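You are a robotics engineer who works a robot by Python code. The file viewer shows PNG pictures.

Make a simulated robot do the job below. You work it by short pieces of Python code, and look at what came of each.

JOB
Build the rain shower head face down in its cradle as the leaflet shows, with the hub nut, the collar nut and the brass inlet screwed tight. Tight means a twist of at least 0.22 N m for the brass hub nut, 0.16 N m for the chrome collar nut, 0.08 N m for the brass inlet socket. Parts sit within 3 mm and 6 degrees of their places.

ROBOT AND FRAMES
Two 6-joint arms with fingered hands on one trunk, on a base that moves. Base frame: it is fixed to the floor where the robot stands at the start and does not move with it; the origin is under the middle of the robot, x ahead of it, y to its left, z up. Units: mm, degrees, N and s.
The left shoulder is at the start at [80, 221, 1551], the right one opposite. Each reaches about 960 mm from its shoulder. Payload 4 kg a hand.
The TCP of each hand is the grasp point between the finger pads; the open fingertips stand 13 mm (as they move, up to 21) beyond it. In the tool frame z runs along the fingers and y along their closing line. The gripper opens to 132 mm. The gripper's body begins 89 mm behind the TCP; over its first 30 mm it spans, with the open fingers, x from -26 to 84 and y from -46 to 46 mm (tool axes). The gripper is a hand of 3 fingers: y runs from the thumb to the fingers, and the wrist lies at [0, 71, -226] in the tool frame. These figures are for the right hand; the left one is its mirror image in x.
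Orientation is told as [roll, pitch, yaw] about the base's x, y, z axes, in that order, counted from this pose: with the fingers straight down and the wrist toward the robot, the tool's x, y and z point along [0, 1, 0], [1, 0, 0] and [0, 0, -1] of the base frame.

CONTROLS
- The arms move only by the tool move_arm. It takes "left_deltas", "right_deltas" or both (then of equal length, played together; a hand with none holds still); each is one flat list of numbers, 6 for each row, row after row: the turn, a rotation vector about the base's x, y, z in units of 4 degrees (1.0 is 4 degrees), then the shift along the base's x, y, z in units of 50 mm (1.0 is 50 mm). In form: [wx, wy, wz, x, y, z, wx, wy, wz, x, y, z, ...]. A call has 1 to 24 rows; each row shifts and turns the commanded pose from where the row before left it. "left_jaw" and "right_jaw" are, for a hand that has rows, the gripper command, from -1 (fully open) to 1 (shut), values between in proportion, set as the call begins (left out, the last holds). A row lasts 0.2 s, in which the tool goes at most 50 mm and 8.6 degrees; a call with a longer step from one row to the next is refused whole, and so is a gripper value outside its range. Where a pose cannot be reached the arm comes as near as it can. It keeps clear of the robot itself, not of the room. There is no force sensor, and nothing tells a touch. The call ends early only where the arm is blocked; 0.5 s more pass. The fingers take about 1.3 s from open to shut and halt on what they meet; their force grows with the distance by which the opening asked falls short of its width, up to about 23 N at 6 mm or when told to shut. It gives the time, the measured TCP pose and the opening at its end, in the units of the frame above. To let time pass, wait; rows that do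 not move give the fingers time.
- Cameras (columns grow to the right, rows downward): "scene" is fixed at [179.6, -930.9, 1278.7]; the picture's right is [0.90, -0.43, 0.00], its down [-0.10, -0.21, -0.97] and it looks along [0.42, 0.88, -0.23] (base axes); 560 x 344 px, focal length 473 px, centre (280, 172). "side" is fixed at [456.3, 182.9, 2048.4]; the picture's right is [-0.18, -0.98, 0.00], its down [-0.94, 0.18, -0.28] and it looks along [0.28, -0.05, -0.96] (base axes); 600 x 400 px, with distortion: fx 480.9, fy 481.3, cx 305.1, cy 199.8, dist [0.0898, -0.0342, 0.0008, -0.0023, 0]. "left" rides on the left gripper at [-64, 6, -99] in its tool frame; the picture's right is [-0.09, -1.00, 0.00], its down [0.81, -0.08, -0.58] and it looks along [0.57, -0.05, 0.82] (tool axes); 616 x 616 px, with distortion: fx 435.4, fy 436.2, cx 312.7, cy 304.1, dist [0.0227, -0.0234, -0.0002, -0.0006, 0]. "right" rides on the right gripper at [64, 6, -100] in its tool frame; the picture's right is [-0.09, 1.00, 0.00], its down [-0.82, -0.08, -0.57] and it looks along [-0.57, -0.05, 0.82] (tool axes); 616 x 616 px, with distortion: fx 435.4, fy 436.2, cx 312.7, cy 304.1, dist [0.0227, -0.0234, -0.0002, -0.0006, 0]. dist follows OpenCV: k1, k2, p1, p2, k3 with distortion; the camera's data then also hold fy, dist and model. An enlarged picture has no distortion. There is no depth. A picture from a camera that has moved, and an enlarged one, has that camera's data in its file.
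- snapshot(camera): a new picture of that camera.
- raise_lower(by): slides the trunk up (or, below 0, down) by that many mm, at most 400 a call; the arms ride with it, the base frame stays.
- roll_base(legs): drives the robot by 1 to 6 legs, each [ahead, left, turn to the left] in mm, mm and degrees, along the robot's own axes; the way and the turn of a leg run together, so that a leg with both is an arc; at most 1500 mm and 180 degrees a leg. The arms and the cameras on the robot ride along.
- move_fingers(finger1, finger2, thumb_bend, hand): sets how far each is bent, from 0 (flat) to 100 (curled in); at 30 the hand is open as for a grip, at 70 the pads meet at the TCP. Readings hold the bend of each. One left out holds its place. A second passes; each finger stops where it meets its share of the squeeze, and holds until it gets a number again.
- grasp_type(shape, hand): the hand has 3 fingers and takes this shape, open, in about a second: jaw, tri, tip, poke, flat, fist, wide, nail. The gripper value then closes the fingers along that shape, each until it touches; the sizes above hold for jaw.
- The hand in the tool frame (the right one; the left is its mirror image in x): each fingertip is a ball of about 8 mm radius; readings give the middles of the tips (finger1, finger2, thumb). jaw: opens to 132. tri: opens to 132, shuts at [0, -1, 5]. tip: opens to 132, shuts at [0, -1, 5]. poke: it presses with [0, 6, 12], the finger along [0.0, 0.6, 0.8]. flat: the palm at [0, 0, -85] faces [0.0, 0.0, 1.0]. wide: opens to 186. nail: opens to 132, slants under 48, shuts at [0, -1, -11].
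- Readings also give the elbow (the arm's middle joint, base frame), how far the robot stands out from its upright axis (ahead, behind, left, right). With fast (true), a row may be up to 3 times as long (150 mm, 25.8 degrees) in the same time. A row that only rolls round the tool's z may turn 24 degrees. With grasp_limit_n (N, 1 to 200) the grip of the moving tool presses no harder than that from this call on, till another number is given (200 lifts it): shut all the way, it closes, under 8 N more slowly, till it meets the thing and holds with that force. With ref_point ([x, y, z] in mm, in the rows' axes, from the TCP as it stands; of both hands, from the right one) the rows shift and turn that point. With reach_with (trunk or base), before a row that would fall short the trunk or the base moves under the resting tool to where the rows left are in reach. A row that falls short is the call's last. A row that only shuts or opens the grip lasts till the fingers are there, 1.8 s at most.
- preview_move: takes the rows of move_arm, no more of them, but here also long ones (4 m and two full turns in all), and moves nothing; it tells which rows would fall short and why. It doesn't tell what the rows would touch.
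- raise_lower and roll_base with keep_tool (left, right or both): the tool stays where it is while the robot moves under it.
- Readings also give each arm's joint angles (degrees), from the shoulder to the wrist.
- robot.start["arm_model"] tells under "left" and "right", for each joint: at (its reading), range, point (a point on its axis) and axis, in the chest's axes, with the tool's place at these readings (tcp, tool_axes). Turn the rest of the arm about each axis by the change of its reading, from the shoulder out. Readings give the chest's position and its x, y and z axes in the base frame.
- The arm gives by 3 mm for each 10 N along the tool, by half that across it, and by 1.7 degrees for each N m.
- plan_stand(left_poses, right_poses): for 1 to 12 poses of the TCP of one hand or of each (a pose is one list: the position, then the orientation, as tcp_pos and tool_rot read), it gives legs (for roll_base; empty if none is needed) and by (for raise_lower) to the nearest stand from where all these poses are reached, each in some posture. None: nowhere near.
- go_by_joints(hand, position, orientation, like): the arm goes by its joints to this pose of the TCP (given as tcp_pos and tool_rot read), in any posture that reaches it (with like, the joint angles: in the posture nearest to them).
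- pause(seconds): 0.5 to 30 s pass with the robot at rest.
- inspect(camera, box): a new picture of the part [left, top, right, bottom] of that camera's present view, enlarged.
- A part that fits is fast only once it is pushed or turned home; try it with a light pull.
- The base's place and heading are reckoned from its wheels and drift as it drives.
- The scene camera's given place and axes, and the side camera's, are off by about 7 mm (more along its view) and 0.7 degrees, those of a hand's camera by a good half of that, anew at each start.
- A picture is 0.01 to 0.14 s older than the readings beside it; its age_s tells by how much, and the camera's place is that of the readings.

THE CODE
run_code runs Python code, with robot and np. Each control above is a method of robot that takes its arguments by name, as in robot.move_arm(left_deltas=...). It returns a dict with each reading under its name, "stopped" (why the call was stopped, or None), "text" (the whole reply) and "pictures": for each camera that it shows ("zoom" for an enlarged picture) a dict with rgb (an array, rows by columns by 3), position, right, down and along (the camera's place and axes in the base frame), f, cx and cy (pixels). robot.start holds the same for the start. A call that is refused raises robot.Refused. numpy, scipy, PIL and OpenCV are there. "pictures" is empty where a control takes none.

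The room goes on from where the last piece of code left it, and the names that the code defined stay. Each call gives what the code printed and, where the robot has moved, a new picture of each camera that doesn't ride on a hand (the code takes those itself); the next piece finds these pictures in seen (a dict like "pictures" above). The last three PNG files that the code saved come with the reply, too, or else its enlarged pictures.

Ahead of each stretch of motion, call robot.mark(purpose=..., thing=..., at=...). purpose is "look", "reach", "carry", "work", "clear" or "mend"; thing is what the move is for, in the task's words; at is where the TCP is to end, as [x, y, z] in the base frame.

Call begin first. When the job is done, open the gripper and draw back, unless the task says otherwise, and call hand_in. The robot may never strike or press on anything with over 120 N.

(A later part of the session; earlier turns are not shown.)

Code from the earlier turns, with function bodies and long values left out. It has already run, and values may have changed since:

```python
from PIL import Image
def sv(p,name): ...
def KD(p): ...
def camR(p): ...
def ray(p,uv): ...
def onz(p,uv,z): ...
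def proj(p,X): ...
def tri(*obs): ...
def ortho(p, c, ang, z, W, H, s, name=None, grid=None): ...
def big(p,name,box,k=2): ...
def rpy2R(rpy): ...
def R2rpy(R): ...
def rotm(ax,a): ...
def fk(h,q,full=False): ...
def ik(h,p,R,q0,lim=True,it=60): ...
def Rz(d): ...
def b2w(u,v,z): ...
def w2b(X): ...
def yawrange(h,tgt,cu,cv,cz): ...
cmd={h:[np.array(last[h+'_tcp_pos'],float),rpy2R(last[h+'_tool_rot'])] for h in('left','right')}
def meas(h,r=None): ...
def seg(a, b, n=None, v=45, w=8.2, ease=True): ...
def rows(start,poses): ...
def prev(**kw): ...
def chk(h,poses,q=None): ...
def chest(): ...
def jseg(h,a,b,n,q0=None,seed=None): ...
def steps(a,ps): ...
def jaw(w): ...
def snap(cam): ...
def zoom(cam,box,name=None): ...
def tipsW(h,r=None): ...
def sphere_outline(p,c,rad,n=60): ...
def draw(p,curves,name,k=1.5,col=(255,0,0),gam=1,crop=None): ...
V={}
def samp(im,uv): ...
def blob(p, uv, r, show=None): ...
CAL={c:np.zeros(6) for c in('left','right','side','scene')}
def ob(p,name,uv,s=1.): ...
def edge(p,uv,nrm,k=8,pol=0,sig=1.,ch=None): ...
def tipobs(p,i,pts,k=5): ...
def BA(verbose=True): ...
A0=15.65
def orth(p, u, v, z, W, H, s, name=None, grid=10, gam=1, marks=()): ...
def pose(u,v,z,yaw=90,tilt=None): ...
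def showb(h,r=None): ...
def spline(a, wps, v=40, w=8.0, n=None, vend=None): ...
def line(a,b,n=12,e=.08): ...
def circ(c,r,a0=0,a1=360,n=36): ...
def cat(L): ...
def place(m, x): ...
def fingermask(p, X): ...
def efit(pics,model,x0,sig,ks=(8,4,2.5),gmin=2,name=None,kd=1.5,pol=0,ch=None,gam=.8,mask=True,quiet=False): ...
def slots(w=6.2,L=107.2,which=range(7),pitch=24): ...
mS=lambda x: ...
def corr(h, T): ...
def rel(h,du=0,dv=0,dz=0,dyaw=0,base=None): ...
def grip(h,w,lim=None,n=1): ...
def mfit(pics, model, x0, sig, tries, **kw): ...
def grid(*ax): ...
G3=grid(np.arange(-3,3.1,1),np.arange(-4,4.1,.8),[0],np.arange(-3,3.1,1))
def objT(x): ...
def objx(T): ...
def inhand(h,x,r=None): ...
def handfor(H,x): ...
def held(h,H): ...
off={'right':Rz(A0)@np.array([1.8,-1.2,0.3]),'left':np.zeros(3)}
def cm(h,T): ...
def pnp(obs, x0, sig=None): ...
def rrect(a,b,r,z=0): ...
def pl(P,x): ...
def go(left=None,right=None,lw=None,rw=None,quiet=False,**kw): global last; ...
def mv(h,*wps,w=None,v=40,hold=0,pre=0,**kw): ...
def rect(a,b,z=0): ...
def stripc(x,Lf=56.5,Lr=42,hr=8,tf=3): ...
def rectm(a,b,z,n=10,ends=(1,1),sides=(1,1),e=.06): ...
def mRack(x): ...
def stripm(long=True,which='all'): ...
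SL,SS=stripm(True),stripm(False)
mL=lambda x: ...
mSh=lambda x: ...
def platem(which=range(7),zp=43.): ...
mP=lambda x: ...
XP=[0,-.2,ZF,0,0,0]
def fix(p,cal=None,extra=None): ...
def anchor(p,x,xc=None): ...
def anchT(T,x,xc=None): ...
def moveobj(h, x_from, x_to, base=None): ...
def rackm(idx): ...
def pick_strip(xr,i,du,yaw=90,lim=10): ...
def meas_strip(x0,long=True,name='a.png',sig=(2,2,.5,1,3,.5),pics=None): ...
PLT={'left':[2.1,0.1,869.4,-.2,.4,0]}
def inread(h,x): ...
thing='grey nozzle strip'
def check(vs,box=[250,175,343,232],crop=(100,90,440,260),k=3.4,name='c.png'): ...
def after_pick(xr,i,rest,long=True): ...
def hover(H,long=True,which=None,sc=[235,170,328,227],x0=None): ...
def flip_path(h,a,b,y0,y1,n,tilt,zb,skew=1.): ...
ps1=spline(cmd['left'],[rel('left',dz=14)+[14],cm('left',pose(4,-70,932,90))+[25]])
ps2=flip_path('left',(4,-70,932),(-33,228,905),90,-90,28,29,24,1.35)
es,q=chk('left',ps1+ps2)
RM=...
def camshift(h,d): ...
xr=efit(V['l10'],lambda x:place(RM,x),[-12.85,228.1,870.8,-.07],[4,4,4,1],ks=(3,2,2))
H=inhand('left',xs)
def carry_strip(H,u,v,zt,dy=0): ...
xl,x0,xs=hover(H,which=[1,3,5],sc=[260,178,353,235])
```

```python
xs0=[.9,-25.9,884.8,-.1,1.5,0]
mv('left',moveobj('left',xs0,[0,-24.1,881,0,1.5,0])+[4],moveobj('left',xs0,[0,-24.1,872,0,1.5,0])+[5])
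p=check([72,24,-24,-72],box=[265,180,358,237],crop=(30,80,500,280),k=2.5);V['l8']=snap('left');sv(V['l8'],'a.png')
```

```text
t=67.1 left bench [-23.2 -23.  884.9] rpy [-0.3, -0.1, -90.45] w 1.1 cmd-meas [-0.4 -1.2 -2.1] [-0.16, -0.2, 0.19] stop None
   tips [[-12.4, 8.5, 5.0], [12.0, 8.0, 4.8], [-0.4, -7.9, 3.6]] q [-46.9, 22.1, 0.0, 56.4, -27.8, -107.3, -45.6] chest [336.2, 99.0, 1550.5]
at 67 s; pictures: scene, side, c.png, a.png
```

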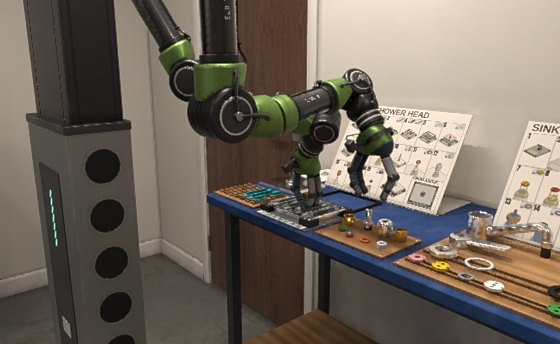

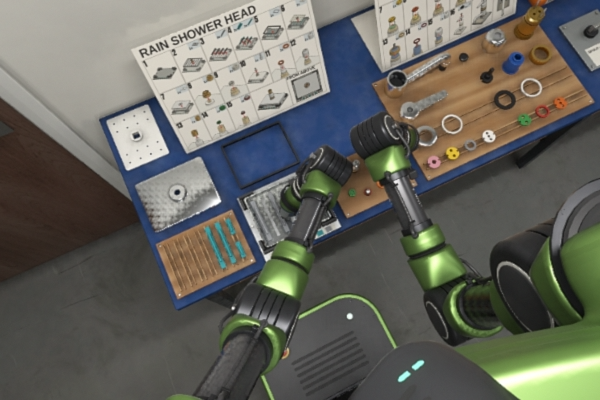

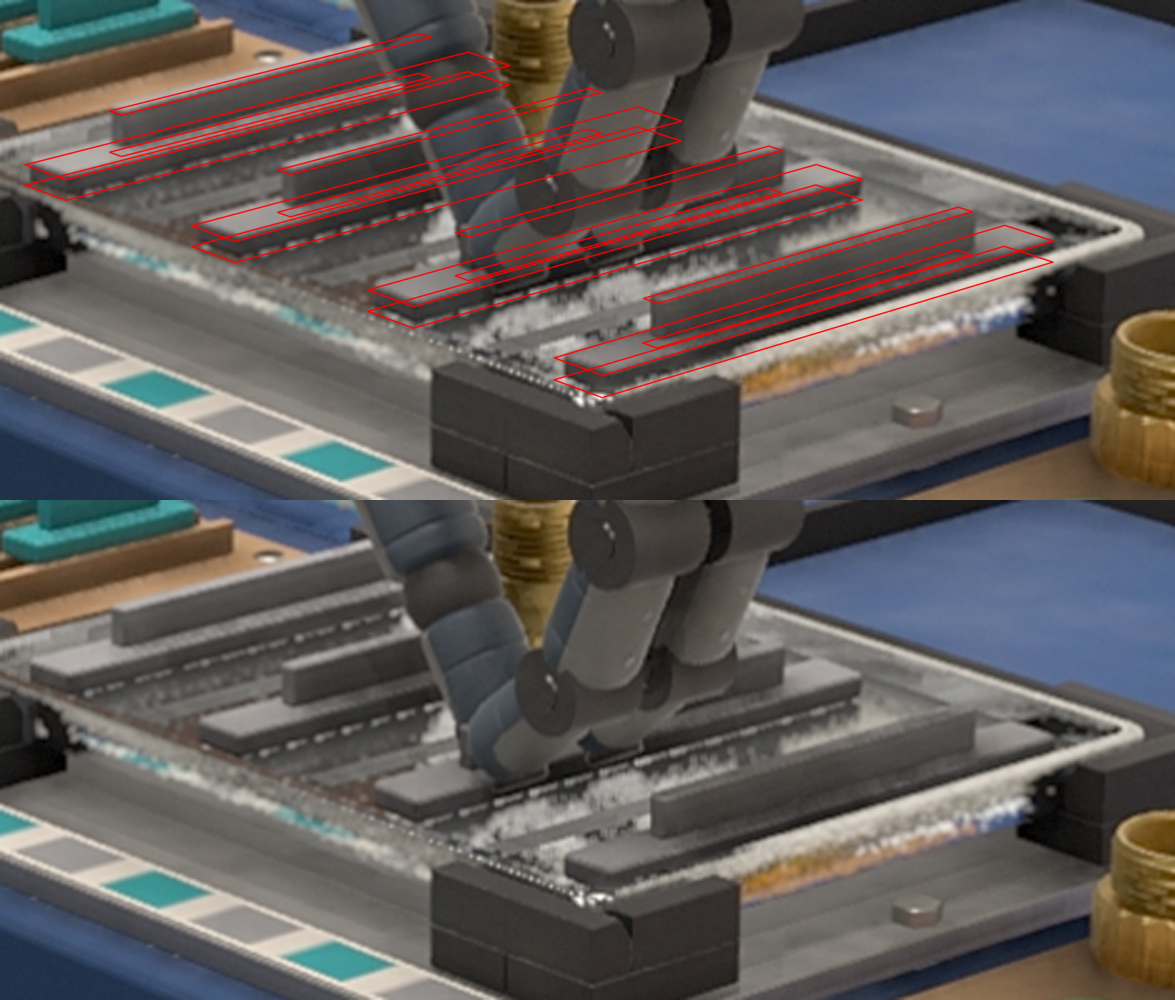

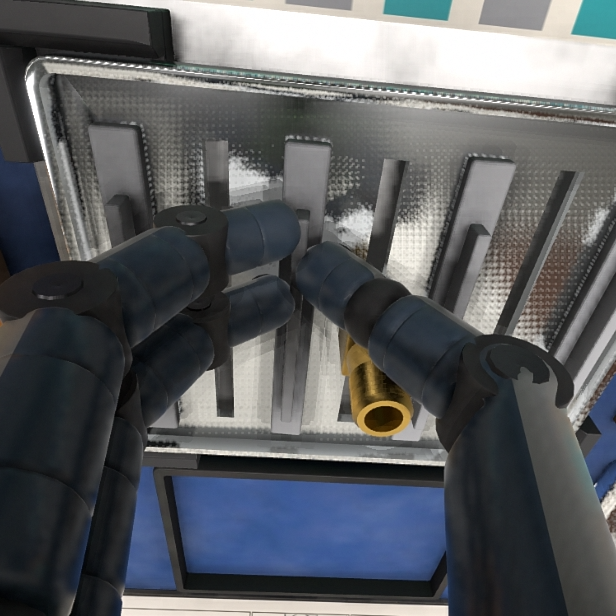

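```python
robot.mark(purpose='clear',thing=thing,at=list(b2w(-38,-24,920)))
grip('left',8.5,n=2)
thing='long teal nozzle strip'
robot.mark(purpose='reach',thing=thing,at=list(b2w(-30,201,882)))
mv('left',rel('left',dz=14)+[14],cm('left',pose(-40,-20,916,-92)),cm('left',pose(-40,40,920,-92)),cm('left',pose(-30,190,912,-90)),cm('left',pose(-30,201,897,-90))+[20],v=45,w=12)
V['l11']=snap('left');RM=rackm([4,5,6,7]);xr=mfit(V['l11'],lambda x:place(RM,x),[-12.8,228.1,870.7,0],[4,4,4,1],G3,ks=(4,2,2),name='a.png')
```

```text
t=68.2 left bench [-23.  -22.8 884.4] rpy [-0.2, -0.1, -90.45] w 8.3 cmd-meas [-0.5 -1.4 -1.6] [-0.16, -0.1, 0.19] stop None
   tips [[-12.4, 11.3, 5.4], [11.5, 12.3, 4.9], [0.0, -13.4, 3.7]] q [-46.9, 22.1, 0.0, 56.3, -27.8, -107.3, -45.6] chest [336.3, 99.2, 1550.5]
t=70.9 left bench [-29.  200.9 896.7] rpy [0.0, -0.1, -90.05] w 12.4 cmd-meas [-1.8 -1.1 -2.1] [0.1, -0.0, 0.05] stop None
   tips [[-12.3, 14.3, 4.9], [11.6, 13.8, 5.7], [0.1, -15.6, 4.1]] q [-23.0, -1.4, 0.0, 89.2, -37.4, -102.3, -71.1] chest [335.6, 101.1, 1550.7]
fit [-13.51, 227.38, 871.46, 0.07] n 123 med 0.53 inl 0.83
at 71 s; pictures: scene, side, a.png
```

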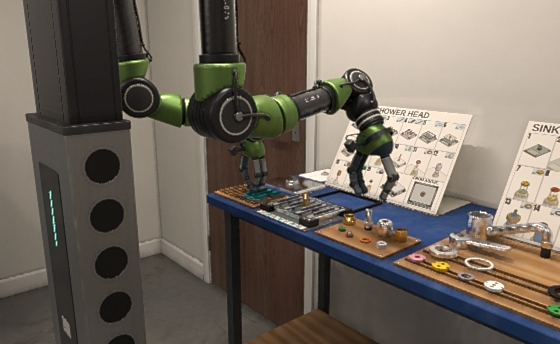

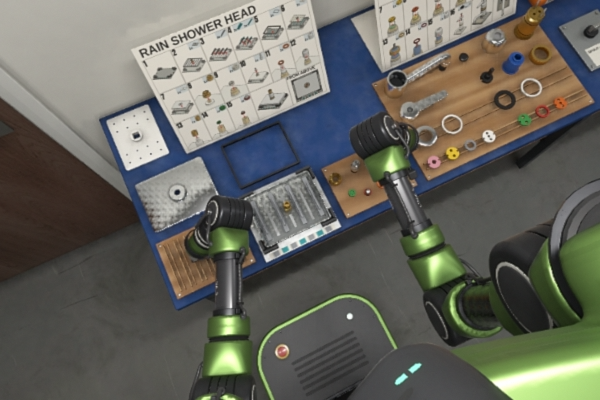

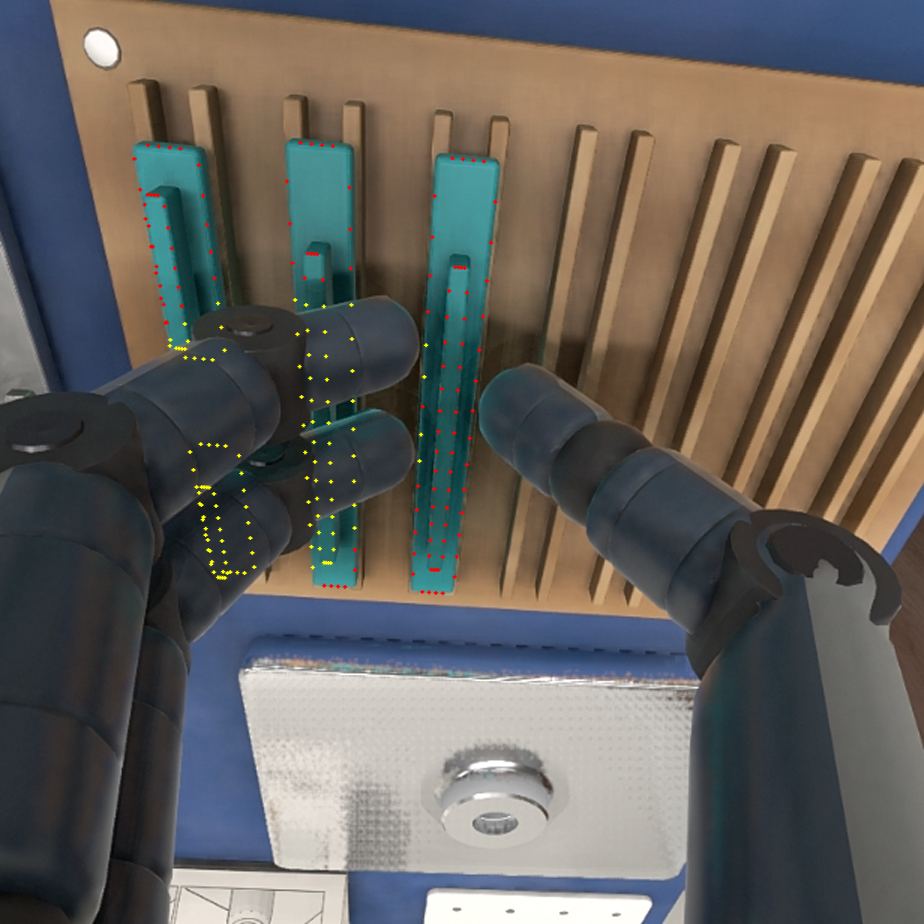

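```python
TEAL=[-1,.5,.5]
def carry_strip(H,u,v,zt,dy=0,right=None):
    T=cm('left',handfor(H,list(inread('left',[u,v,885.5,0,0,0])[:4])+[held('left',H)[4]*.6,0]));b=w2b(T[0]);a=w2b(cmd['left'][0]);dz=zt-a[2]
    robot.mark(purpose='carry',thing=thing,at=list(T[0]-[0,0,12.5]))
    wp=[rel('left',dz=14)+[14],rel('left',dz=dz,dv=-min(60,1.5*dz,(a[1]-b[1])/2),dyaw=dy*.6)+[40],rel('left',dv=3,dz=zt-b[2],dyaw=dy,base=T),rel('left',dz=8,base=T)+[25],T+[14]]
    go(left=spline(cmd['left'],wp,v=45),right=right)
def hover(H,long=True,which=None,sc=[235,170,328,227],x0=None):
    p=snap('left');pz=zoom('left',[95,0,515,420]);ps=zoom('scene',sc)
    M=which
    xl=mfit(p,lambda x:place(M,x),PLT['left'],[3,3,3,1,.4,.4],G3,ks=(4,2,2),name='c.png')
    if x0 is None:x0=objx(anchT(objT(held('left',H)),xl))
    print('pred',np.round(x0,2).tolist())
    q=anchor(pz,xl);m=mL if long else mSh
    xs=mfit([q],m,x0,[1,1,.1,.5,1,.1],grid([-2,-1,0,1,2],np.arange(-3,3.1,.5),[0],np.arange(-2,2.1,.5)),ks=(3,2,2),ch=TEAL,gmin=1)
    d=(56.5,39.4) if long else (21,14.7)
    i1=draw(q,stripc(xs,*d,8.12,4)[::2]+[pl(np.array(rect(53.4,3.25))+[0,v,0],XP) for v in(48,0,-48)]+[pl(circ((0,0,43),7)[0],XP)],None,k=1.4,gam=.7)
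    i2=draw(fix(ps),stripc(xs,*d,8.12,4),None,k=2,gam=.7)
    Image.fromarray(i1).save('a.png');Image.fromarray(i2).save('b.png')
    return xl,x0,xs
def asm(free,placed): return cat([platem(free,43.05)]+[(SL[0]+[0,v,4.6],SL[1]) for v in placed])
pick_strip(xr,4,-21,yaw=-90)
xs,pz=meas_strip([xr[0],xr[1]-27.2,871.5,0,0,0],True,name=None,sig=(1,2,.02,1,2,.05));H=inhand('left',xs);print(H[0]);H[0][1]=.3
carry_strip(H,0,-48.2,941,-16,right=spline(cmd['right'],[cm('right',pose(-30,-315,980,90))],v=15))
xl,x0,xs=hover(H,which=asm([1,3],[-72,-24,24]),sc=[260,178,353,235])
```

```text
t=73.2 left bench [-35.8 199.1 882.7] rpy [-0.1, 0.0, -90.05] w 1.6 cmd-meas [-0.5 -0.2 -1.7] [0.1, -0.1, 0.17] stop None
   tips [[-11.9, 6.7, 5.0], [12.3, 6.7, 5.1], [0.5, -9.4, 2.8]] q [-23.6, -1.7, 0.0, 87.1, -37.0, -100.7, -69.2] chest [335.7, 101.3, 1550.7]
fit [-13.09, 201.28, 871.5, -0.18, 4.58, 0.0] n 44 med 0.51 inl 0.66
[22.7 -2.2 11.2]
t=76.6 left bench [-23.7 -46.5 896.3] rpy [-0.6, -1.9, -89.75] w 0.4 cmd-meas [ 0.3 -2.  -0.8] [0.07, -0.51, -0.21] stop None
   tips [[-11.9, 6.7, 5.0], [12.3, 6.7, 5.1], [-0.2, -8.8, 4.0]] q [-48.1, 24.1, 0.0, 55.8, -25.6, -108.2, -44.4] chest [336.9, 99.7, 1550.5]
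t=76.6 right bench [ -29.2 -316.2  979.4] rpy [-0.2, -0.2, 90.65] w 45.4 cmd-meas [ 0.4 -0.   0.2] [-0.2, 0.2, -0.65] stop None
   tips [[13.0, 29.5, 4.6], [-11.2, 30.2, 5.1], [-0.5, -30.9, 4.7]] q [13.3, -5.7, 0.0, 107.5, -38.6, -90.4, -107.4] chest [336.9, 99.7, 1550.5]
fit [-0.95, 0.69, 870.37, -0.01, -0.43, 0.55] n 119 med 0.48 inl 0.78
pred [-0.27, -48.04, 882.99, 0.12, 3.1, -0.04]
fit [0.34, -47.92, 883.0, 0.0, 4.19, -0.04] n 36 med 0.26 inl 0.78
at 77 s; pictures: scene, side, c.png, a.png, b.png
```

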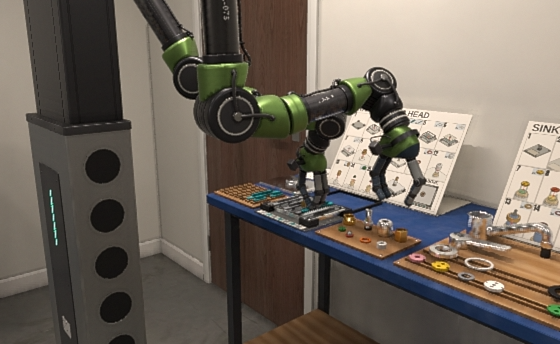

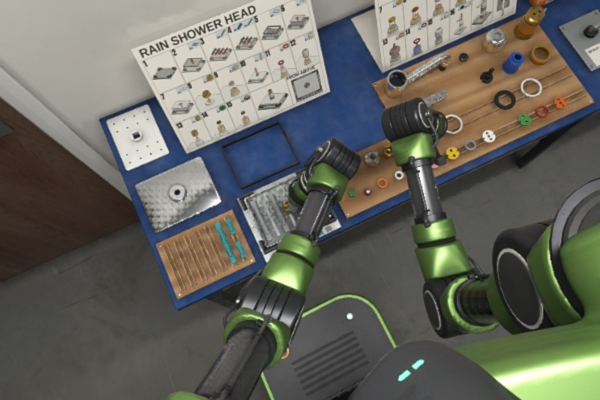

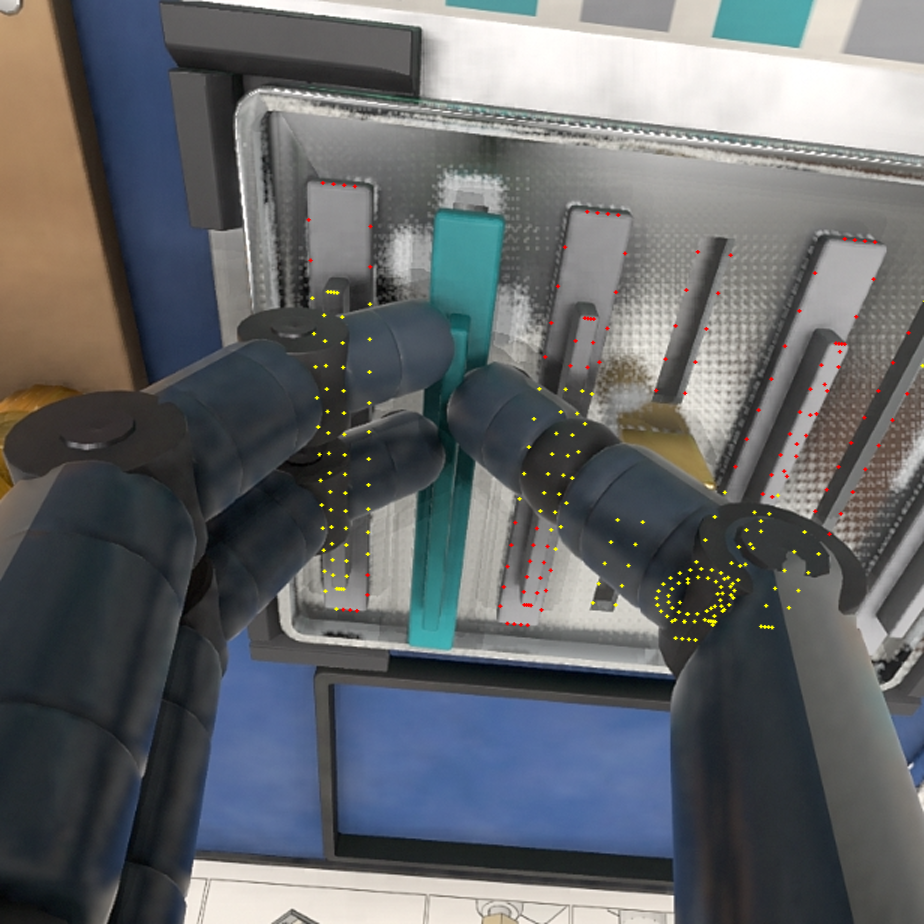

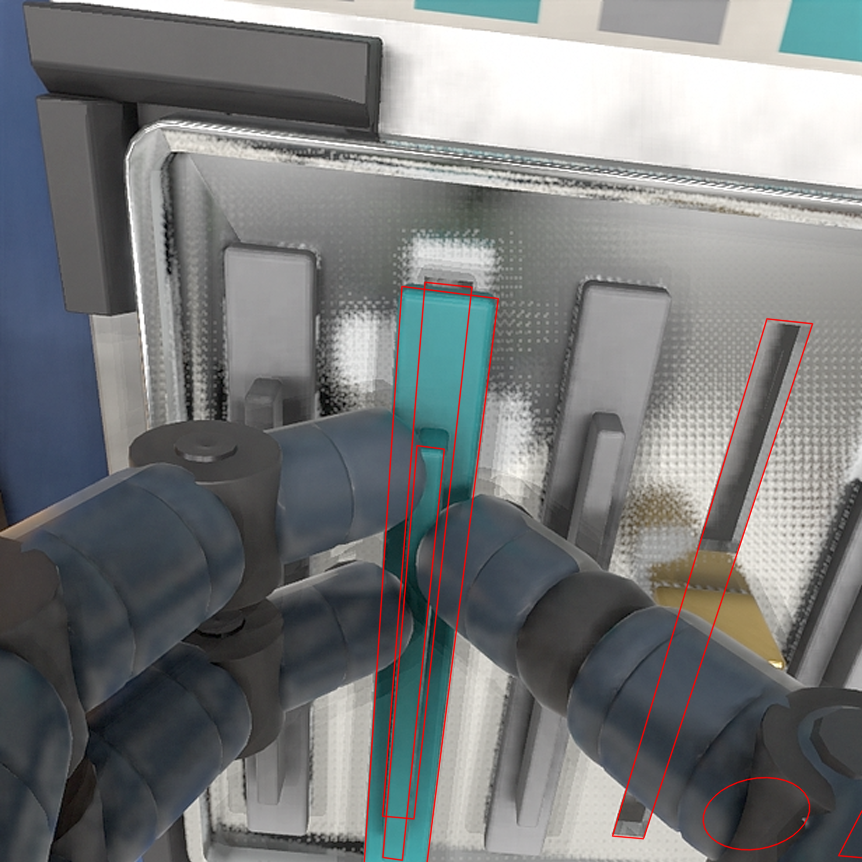

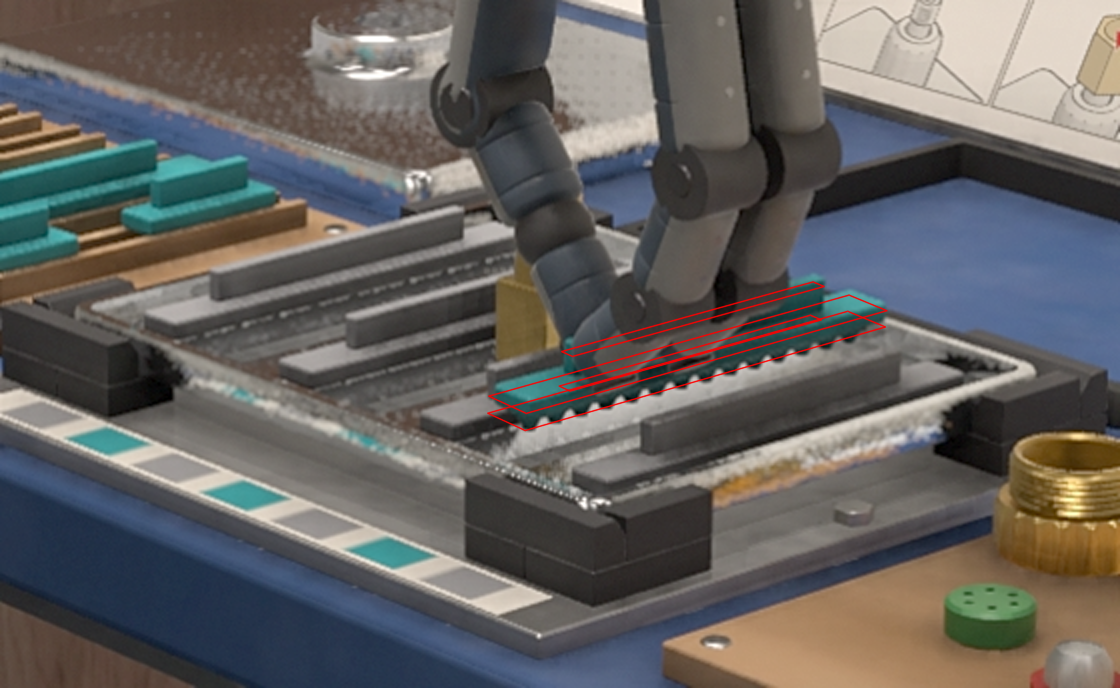

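```python
xs0=[.3,-47.9,883.6,0,4,0]
mv('left',moveobj('left',xs0,[0,-48.5,880,0,3.5,0])+[4],moveobj('left',xs0,[0,-48.3,872.3,0,3,0])+[5])
p=check([72,24,-24,-48,-72],box=[265,180,358,237],crop=(30,80,500,280),k=2.5)
```

```text
t=77.7 left bench [-23.9 -48.1 886.9] rpy [-0.3, -2.8, -89.75] w 0.8 cmd-meas [ 0.2 -0.6 -2.7] [-0.03, -0.2, -0.21] stop None
   tips [[-11.9, 6.7, 5.0], [12.3, 6.7, 5.1], [-0.2, -8.8, 4.0]] q [-47.9, 24.2, 0.0, 53.9, -25.0, -105.8, -43.4] chest [336.9, 99.8, 1550.5]
at 78 s; pictures: scene, side, c.png
```

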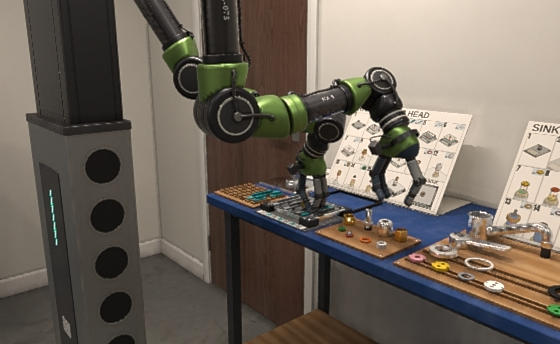

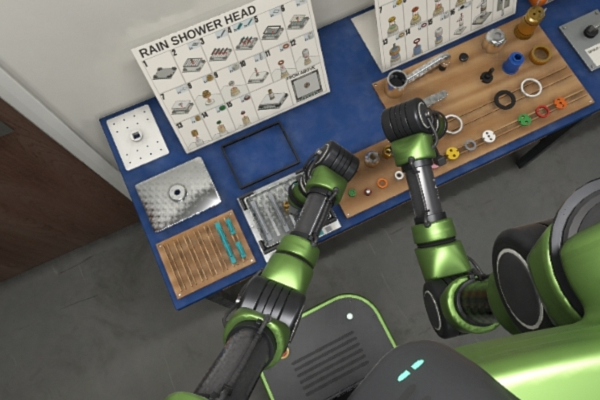

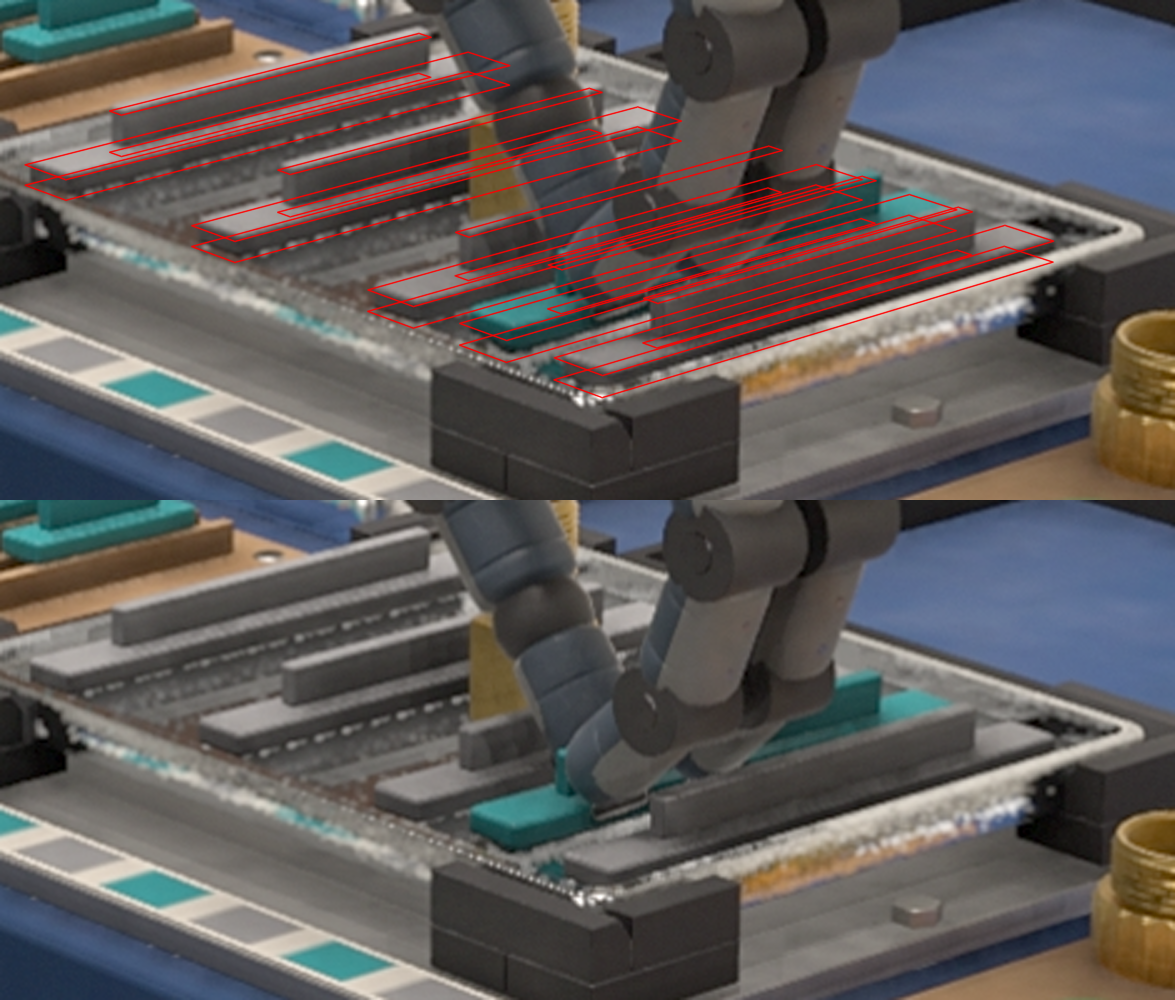

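```python
robot.mark(purpose='clear',thing=thing,at=list(b2w(-38,-44,920)))
grip('left',7.5,n=2)
robot.mark(purpose='reach',thing=thing,at=list(b2w(-13,174,882)))
mv('left',rel('left',dz=14)+[14],cm('left',pose(-40,-42,916,-92)),cm('left',pose(-40,40,920,-92)),cm('left',pose(-13,165,912,-90)),cm('left',pose(-13,173.5,897,-90))+[20],v=45,w=12)
V['l12']=snap('left');RM=rackm([5,6,7]);xr=mfit(V['l12'],lambda x:place(RM,x),[-13,227.8,871,0],[4,4,1,.3],G3,ks=(4,2,2),name='a.png',ch=TEAL,gmin=1)
p=check([72,24,-24,-48,-72],box=[265,180,358,237],crop=(30,80,500,280),k=2.5)
```

```text
t=79.0 left bench [-24.  -48.3 887. ] rpy [-0.2, -2.9, -89.85] w 6.7 cmd-meas [ 0.3 -0.3 -2.8] [0.07, -0.1, -0.12] stop None
   tips [[-12.6, 9.9, 5.5], [11.8, 11.0, 4.4], [0.2, -11.2, 3.5]] q [-48.0, 24.2, 0.0, 53.9, -24.9, -105.8, -43.4] chest [336.8, 99.8, 1550.5]
t=81.5 left bench [-13.3 172.  895.2] rpy [0.0, -0.2, -90.25] w 11.6 cmd-meas [-0.5  0.3 -0.6] [0.2, -0.0, 0.25] stop None
   tips [[-11.0, 13.3, 4.3], [11.9, 14.3, 6.3], [0.3, -14.7, 4.4]] q [-25.8, 2.6, 0.0, 84.6, -36.6, -103.3, -68.5] chest [336.6, 101.7, 1549.8]
fit [-12.29, 228.79, 871.59, -0.03] n 121 med 0.54 inl 0.69
at 82 s; pictures: scene, side, a.png, c.png
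```

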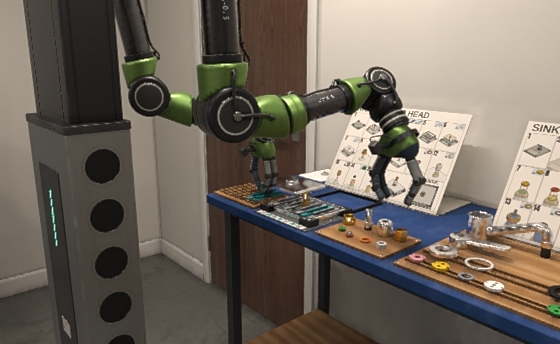

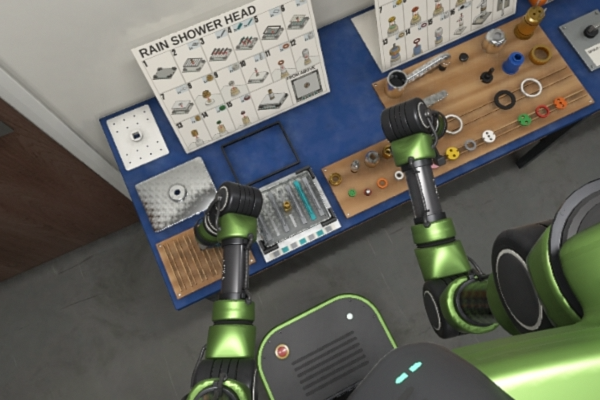

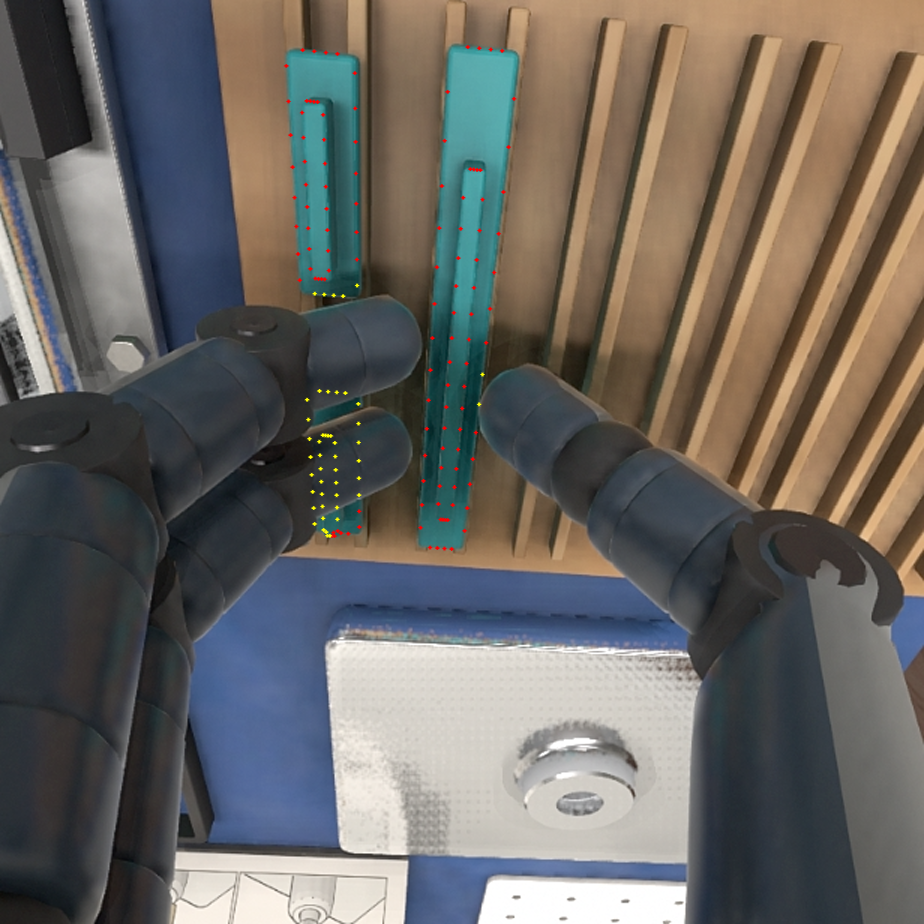

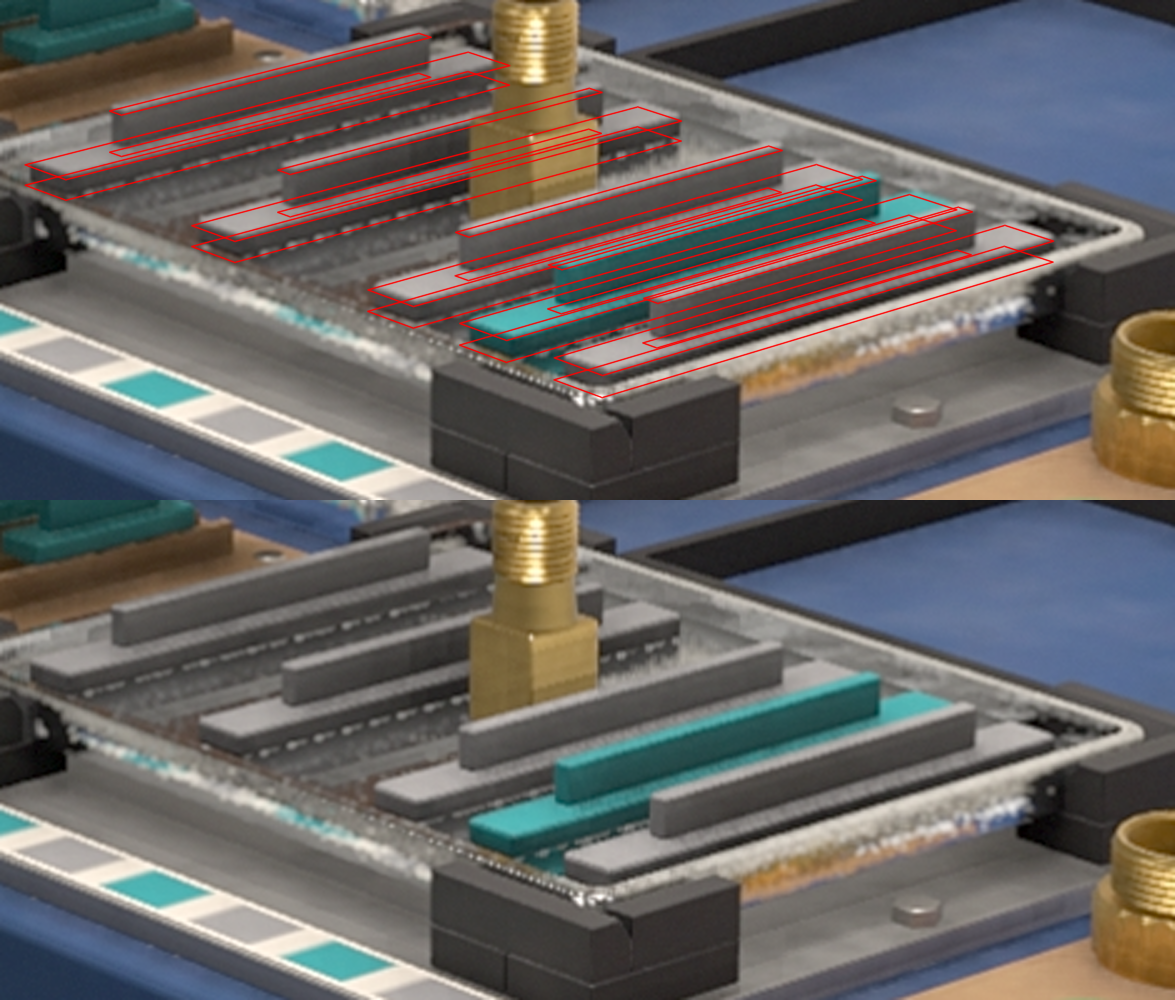

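```python
xr[2]=871.2
pick_strip(xr,5,-.5,yaw=-90)
xs,pz=meas_strip([xr[0],xr[1]-54.4,871.5,0,0,0],True,name=None,sig=(1,2,.02,1,2,.05));H=inhand('left',xs);print(H[0]);H[0][1]=.3
carry_strip(H,0,47.8,912,-2)
xl,x0,xs=hover(H,which=asm([3],[72,24,-24,-48]),sc=[250,175,343,232])
```

```text
t=83.8 left bench [-12.6 174.7 883.9] rpy [0.0, -0.1, -89.65] w 0.9 cmd-meas [-0.7 -0.1 -1.7] [0.3, 0.0, -0.13] stop None
   tips [[-12.5, 6.6, 5.2], [12.2, 7.0, 4.5], [-0.8, -8.5, 3.4]] q [-25.5, 3.1, 0.0, 81.8, -36.4, -101.8, -66.9] chest [336.7, 101.9, 1549.8]
fit [-13.53, 175.29, 871.5, 0.43, -0.13, -0.01] n 51 med 0.43 inl 0.8
[-0.9 -0.7 12.4]
t=85.6 left bench [  1.   49.  899.5] rpy [-0.1, -0.1, -90.15] w 0.1 cmd-meas [-0.6 -1.8 -2.3] [0.05, -0.1, -0.03] stop None
   tips [[-12.5, 6.6, 5.2], [12.2, 7.0, 4.5], [0.3, -9.3, 4.4]] q [-38.7, 15.7, 0.0, 68.3, -32.0, -108.2, -55.5] chest [336.7, 101.6, 1549.8]
fit [-1.47, -0.93, 870.53, -0.29, -1.0, -0.48] n 126 med 0.54 inl 0.74
pred [1.43, 49.14, 886.23, 0.23, 0.87, 0.58]
fit [1.5, 47.59, 886.22, 0.56, -0.26, 0.59] n 44 med 0.51 inl 0.77
at 86 s; pictures: scene, side, c.png, a.png, b.png
```

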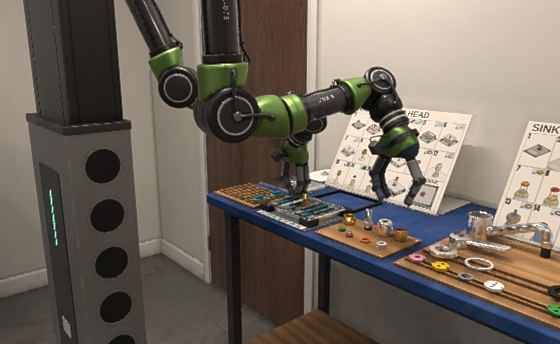

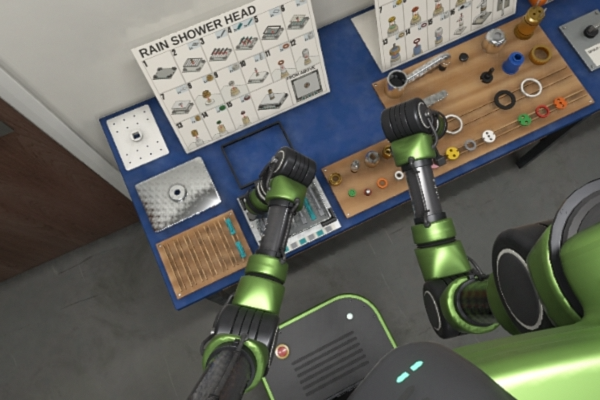

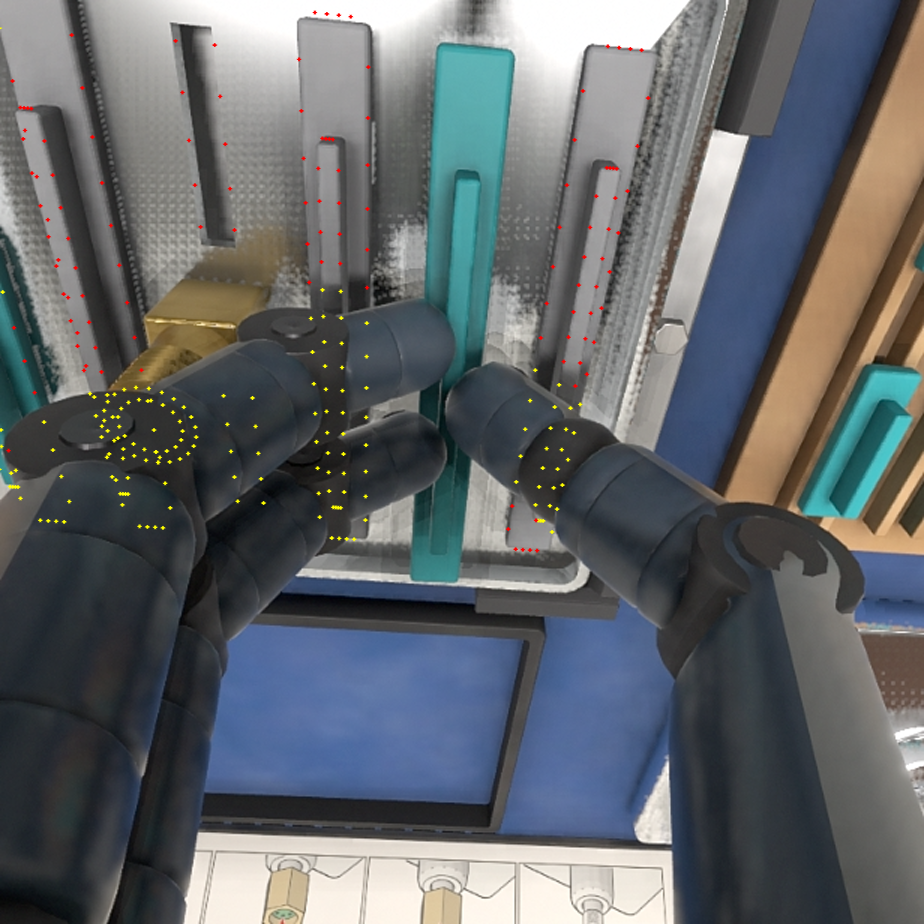

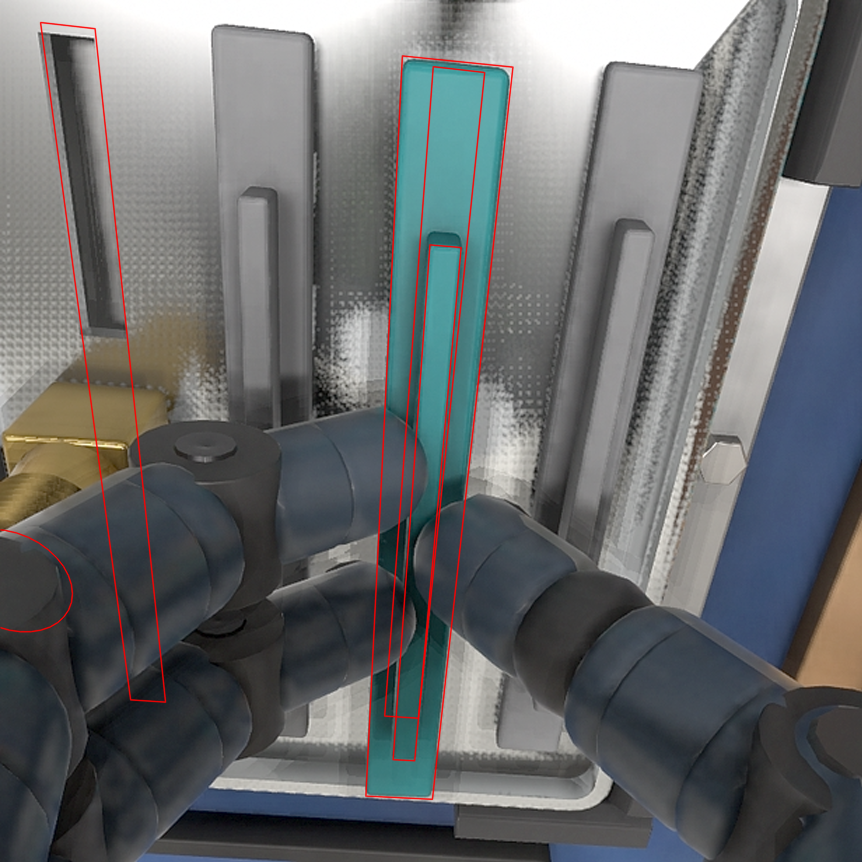

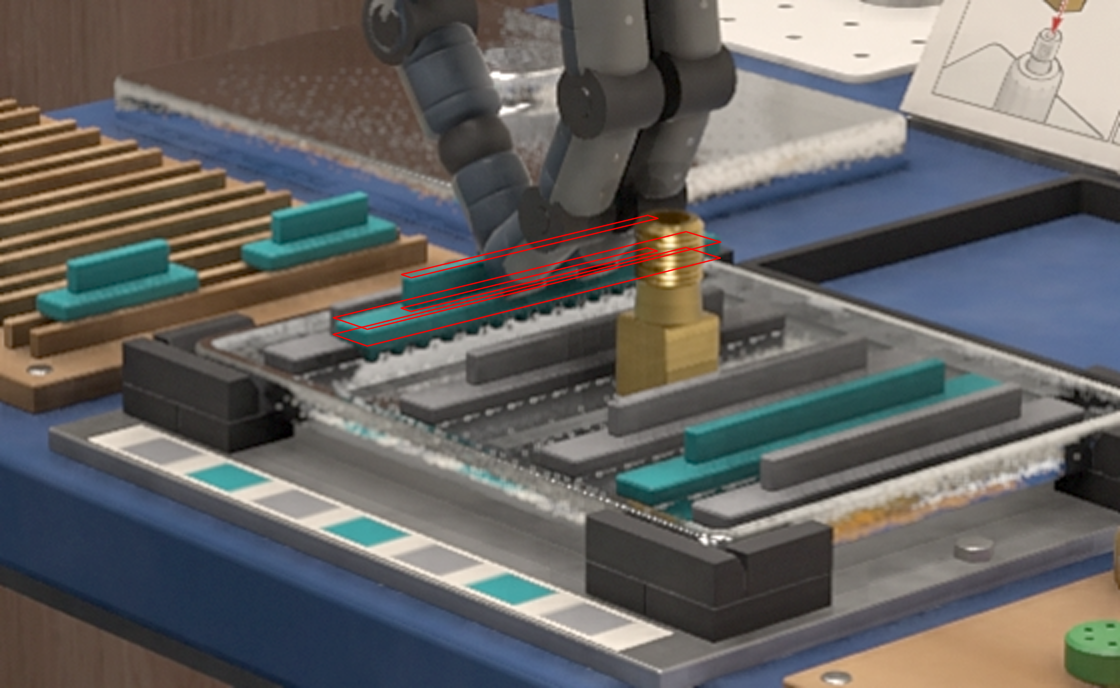

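```python
xs0=[1.,47.6,886.2,.45,0,.4]
mv('left',moveobj('left',xs0,[0,47.8,881,0,0,0])+[5],moveobj('left',xs0,[0,47.8,872.8,0,0,0])+[5])
p=check([72,48,24],box=[250,175,343,232])
```

```text
t=86.9 left bench [  0.4  48.4 887.2] rpy [0.4, -0.2, -90.55] w 0.1 cmd-meas [-1.1 -0.9 -3.4] [0.15, 0.0, -0.08] stop None
   tips [[-12.5, 6.6, 5.2], [12.2, 7.0, 4.5], [0.3, -9.3, 4.4]] q [-39.0, 15.7, 0.0, 66.0, -32.0, -105.9, -54.2] chest [336.5, 101.3, 1549.9]
at 87 s; pictures: scene, side, c.png
```

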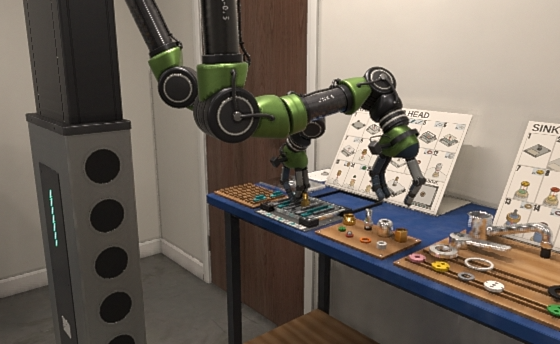

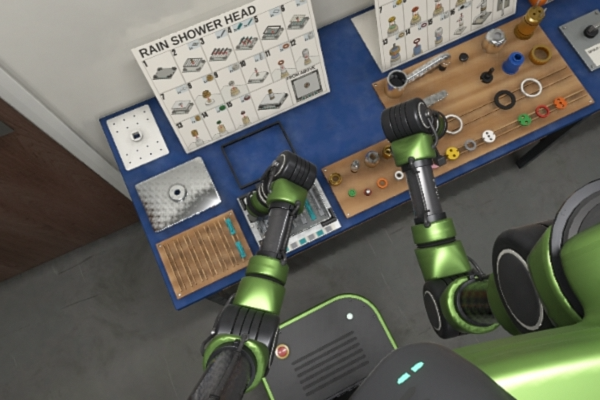

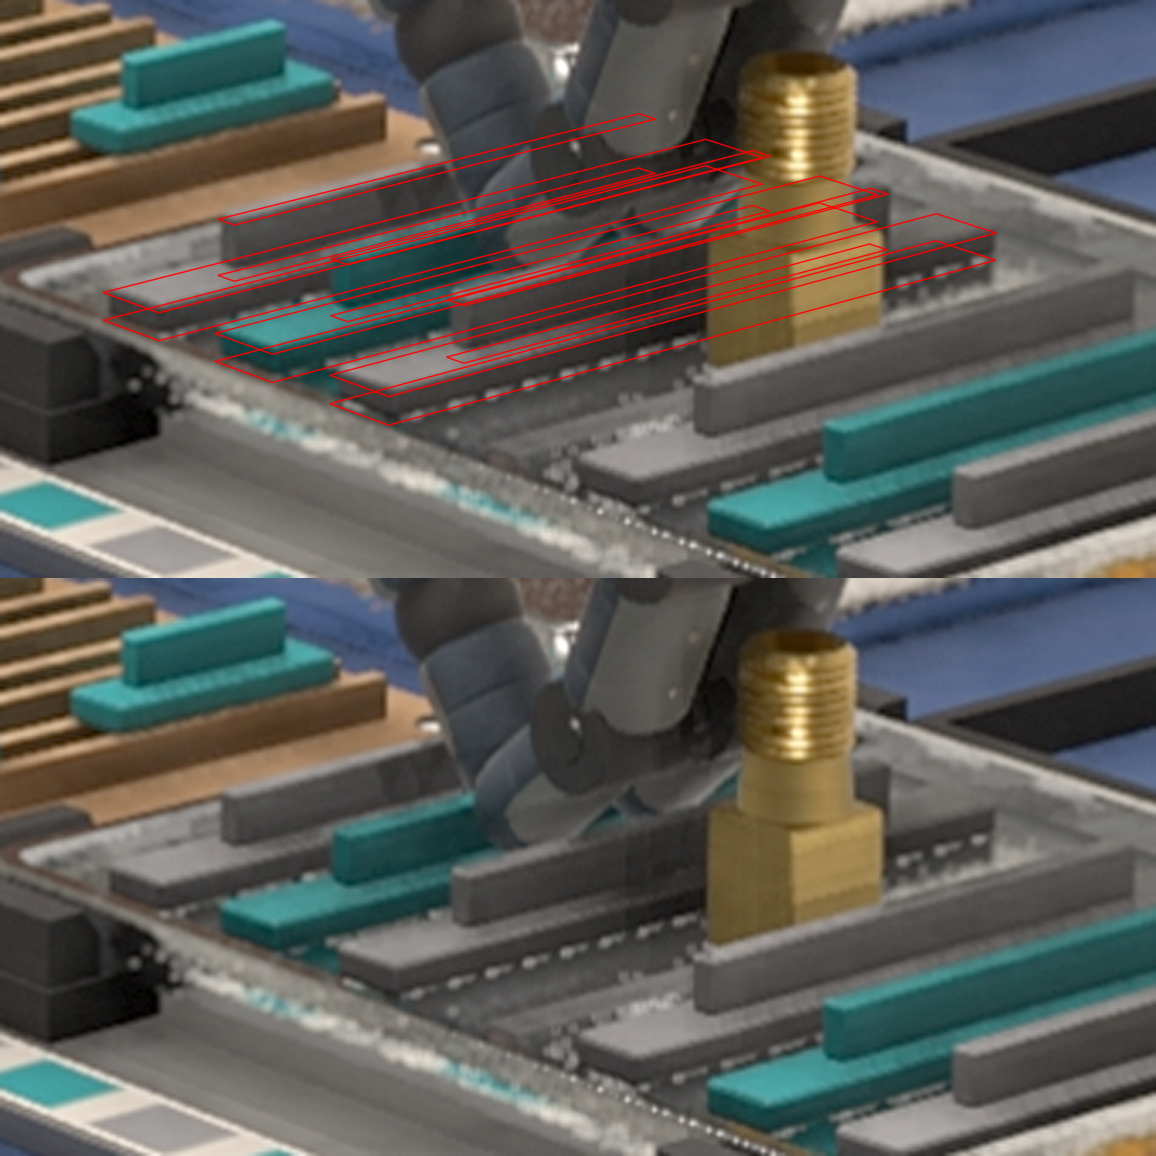

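```python
robot.mark(purpose='clear',thing=thing,at=list(b2w(0,55,912)))
grip('left',7.5,n=2)
thing='short teal nozzle strip'
robot.mark(purpose='reach',thing=thing,at=list(b2w(19.5,147,882)))
mv('left',rel('left',dz=14)+[14],cm('left',pose(3,65,912,-90)),cm('left',pose(19.5,138,910,-90)),cm('left',pose(19.5,146.8,896,-90))+[20],v=40,w=12)
V['l13']=snap('left')
def railm(idx):
    S=[]
    for i in idx:
        for s in(5.3,-5.3):
            m=rectm(62.3,1.5,-4.3,12);S.append((m[0]+[0,(3-i)*27.2+s,0],m[1]))
    return cat(S)
RM=cat([rackm([6,7]),railm([4,5])]);xr=mfit(V['l13'],lambda x:place(RM,x),[-12.6,228.3,871.2,0],[4,4,1,.3],G3,ks=(4,2,2))
pz=zoom('left',[170,60,450,340]);x6s=mfit(pz,mSh,[xr[0]+32.3,xr[1]-81.6,xr[2],0],[2,2,.01,.5],grid([-2,-1,0,1,2],np.arange(-2,2.1,.5)),ks=(4,3,2),name='a.png')
```

```text
t=88.1 left bench [  0.7  48.4 886.8] rpy [0.4, -0.2, -90.55] w 7.3 cmd-meas [-1.4 -0.9 -3. ] [0.15, 0.0, -0.08] stop None
   tips [[-12.5, 11.4, 5.5], [10.8, 10.4, 4.6], [-0.1, -12.0, 3.8]] q [-39.0, 15.7, 0.0, 66.0, -32.0, -105.8, -54.2] chest [336.8, 101.4, 1549.8]
t=90.0 left bench [ 19.  146.5 896.2] rpy [-0.2, -0.1, -90.05] w 11.9 cmd-meas [-0.3 -0.9 -2.6] [0.1, -0.2, 0.05] stop None
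   tips [[-11.3, 14.7, 4.8], [12.4, 13.8, 5.2], [0.5, -13.9, 4.2]] q [-27.1, 9.4, 0.0, 76.2, -36.1, -103.1, -66.4] chest [336.9, 101.6, 1549.8]
fit [-12.22, 229.01, 870.56, -0.06] n 125 med 0.27 inl 0.84
fit [20.4, 147.27, 870.56, -0.22] n 42 med 0.36 inl 0.76
at 90 s; pictures: scene, side, a.png
```

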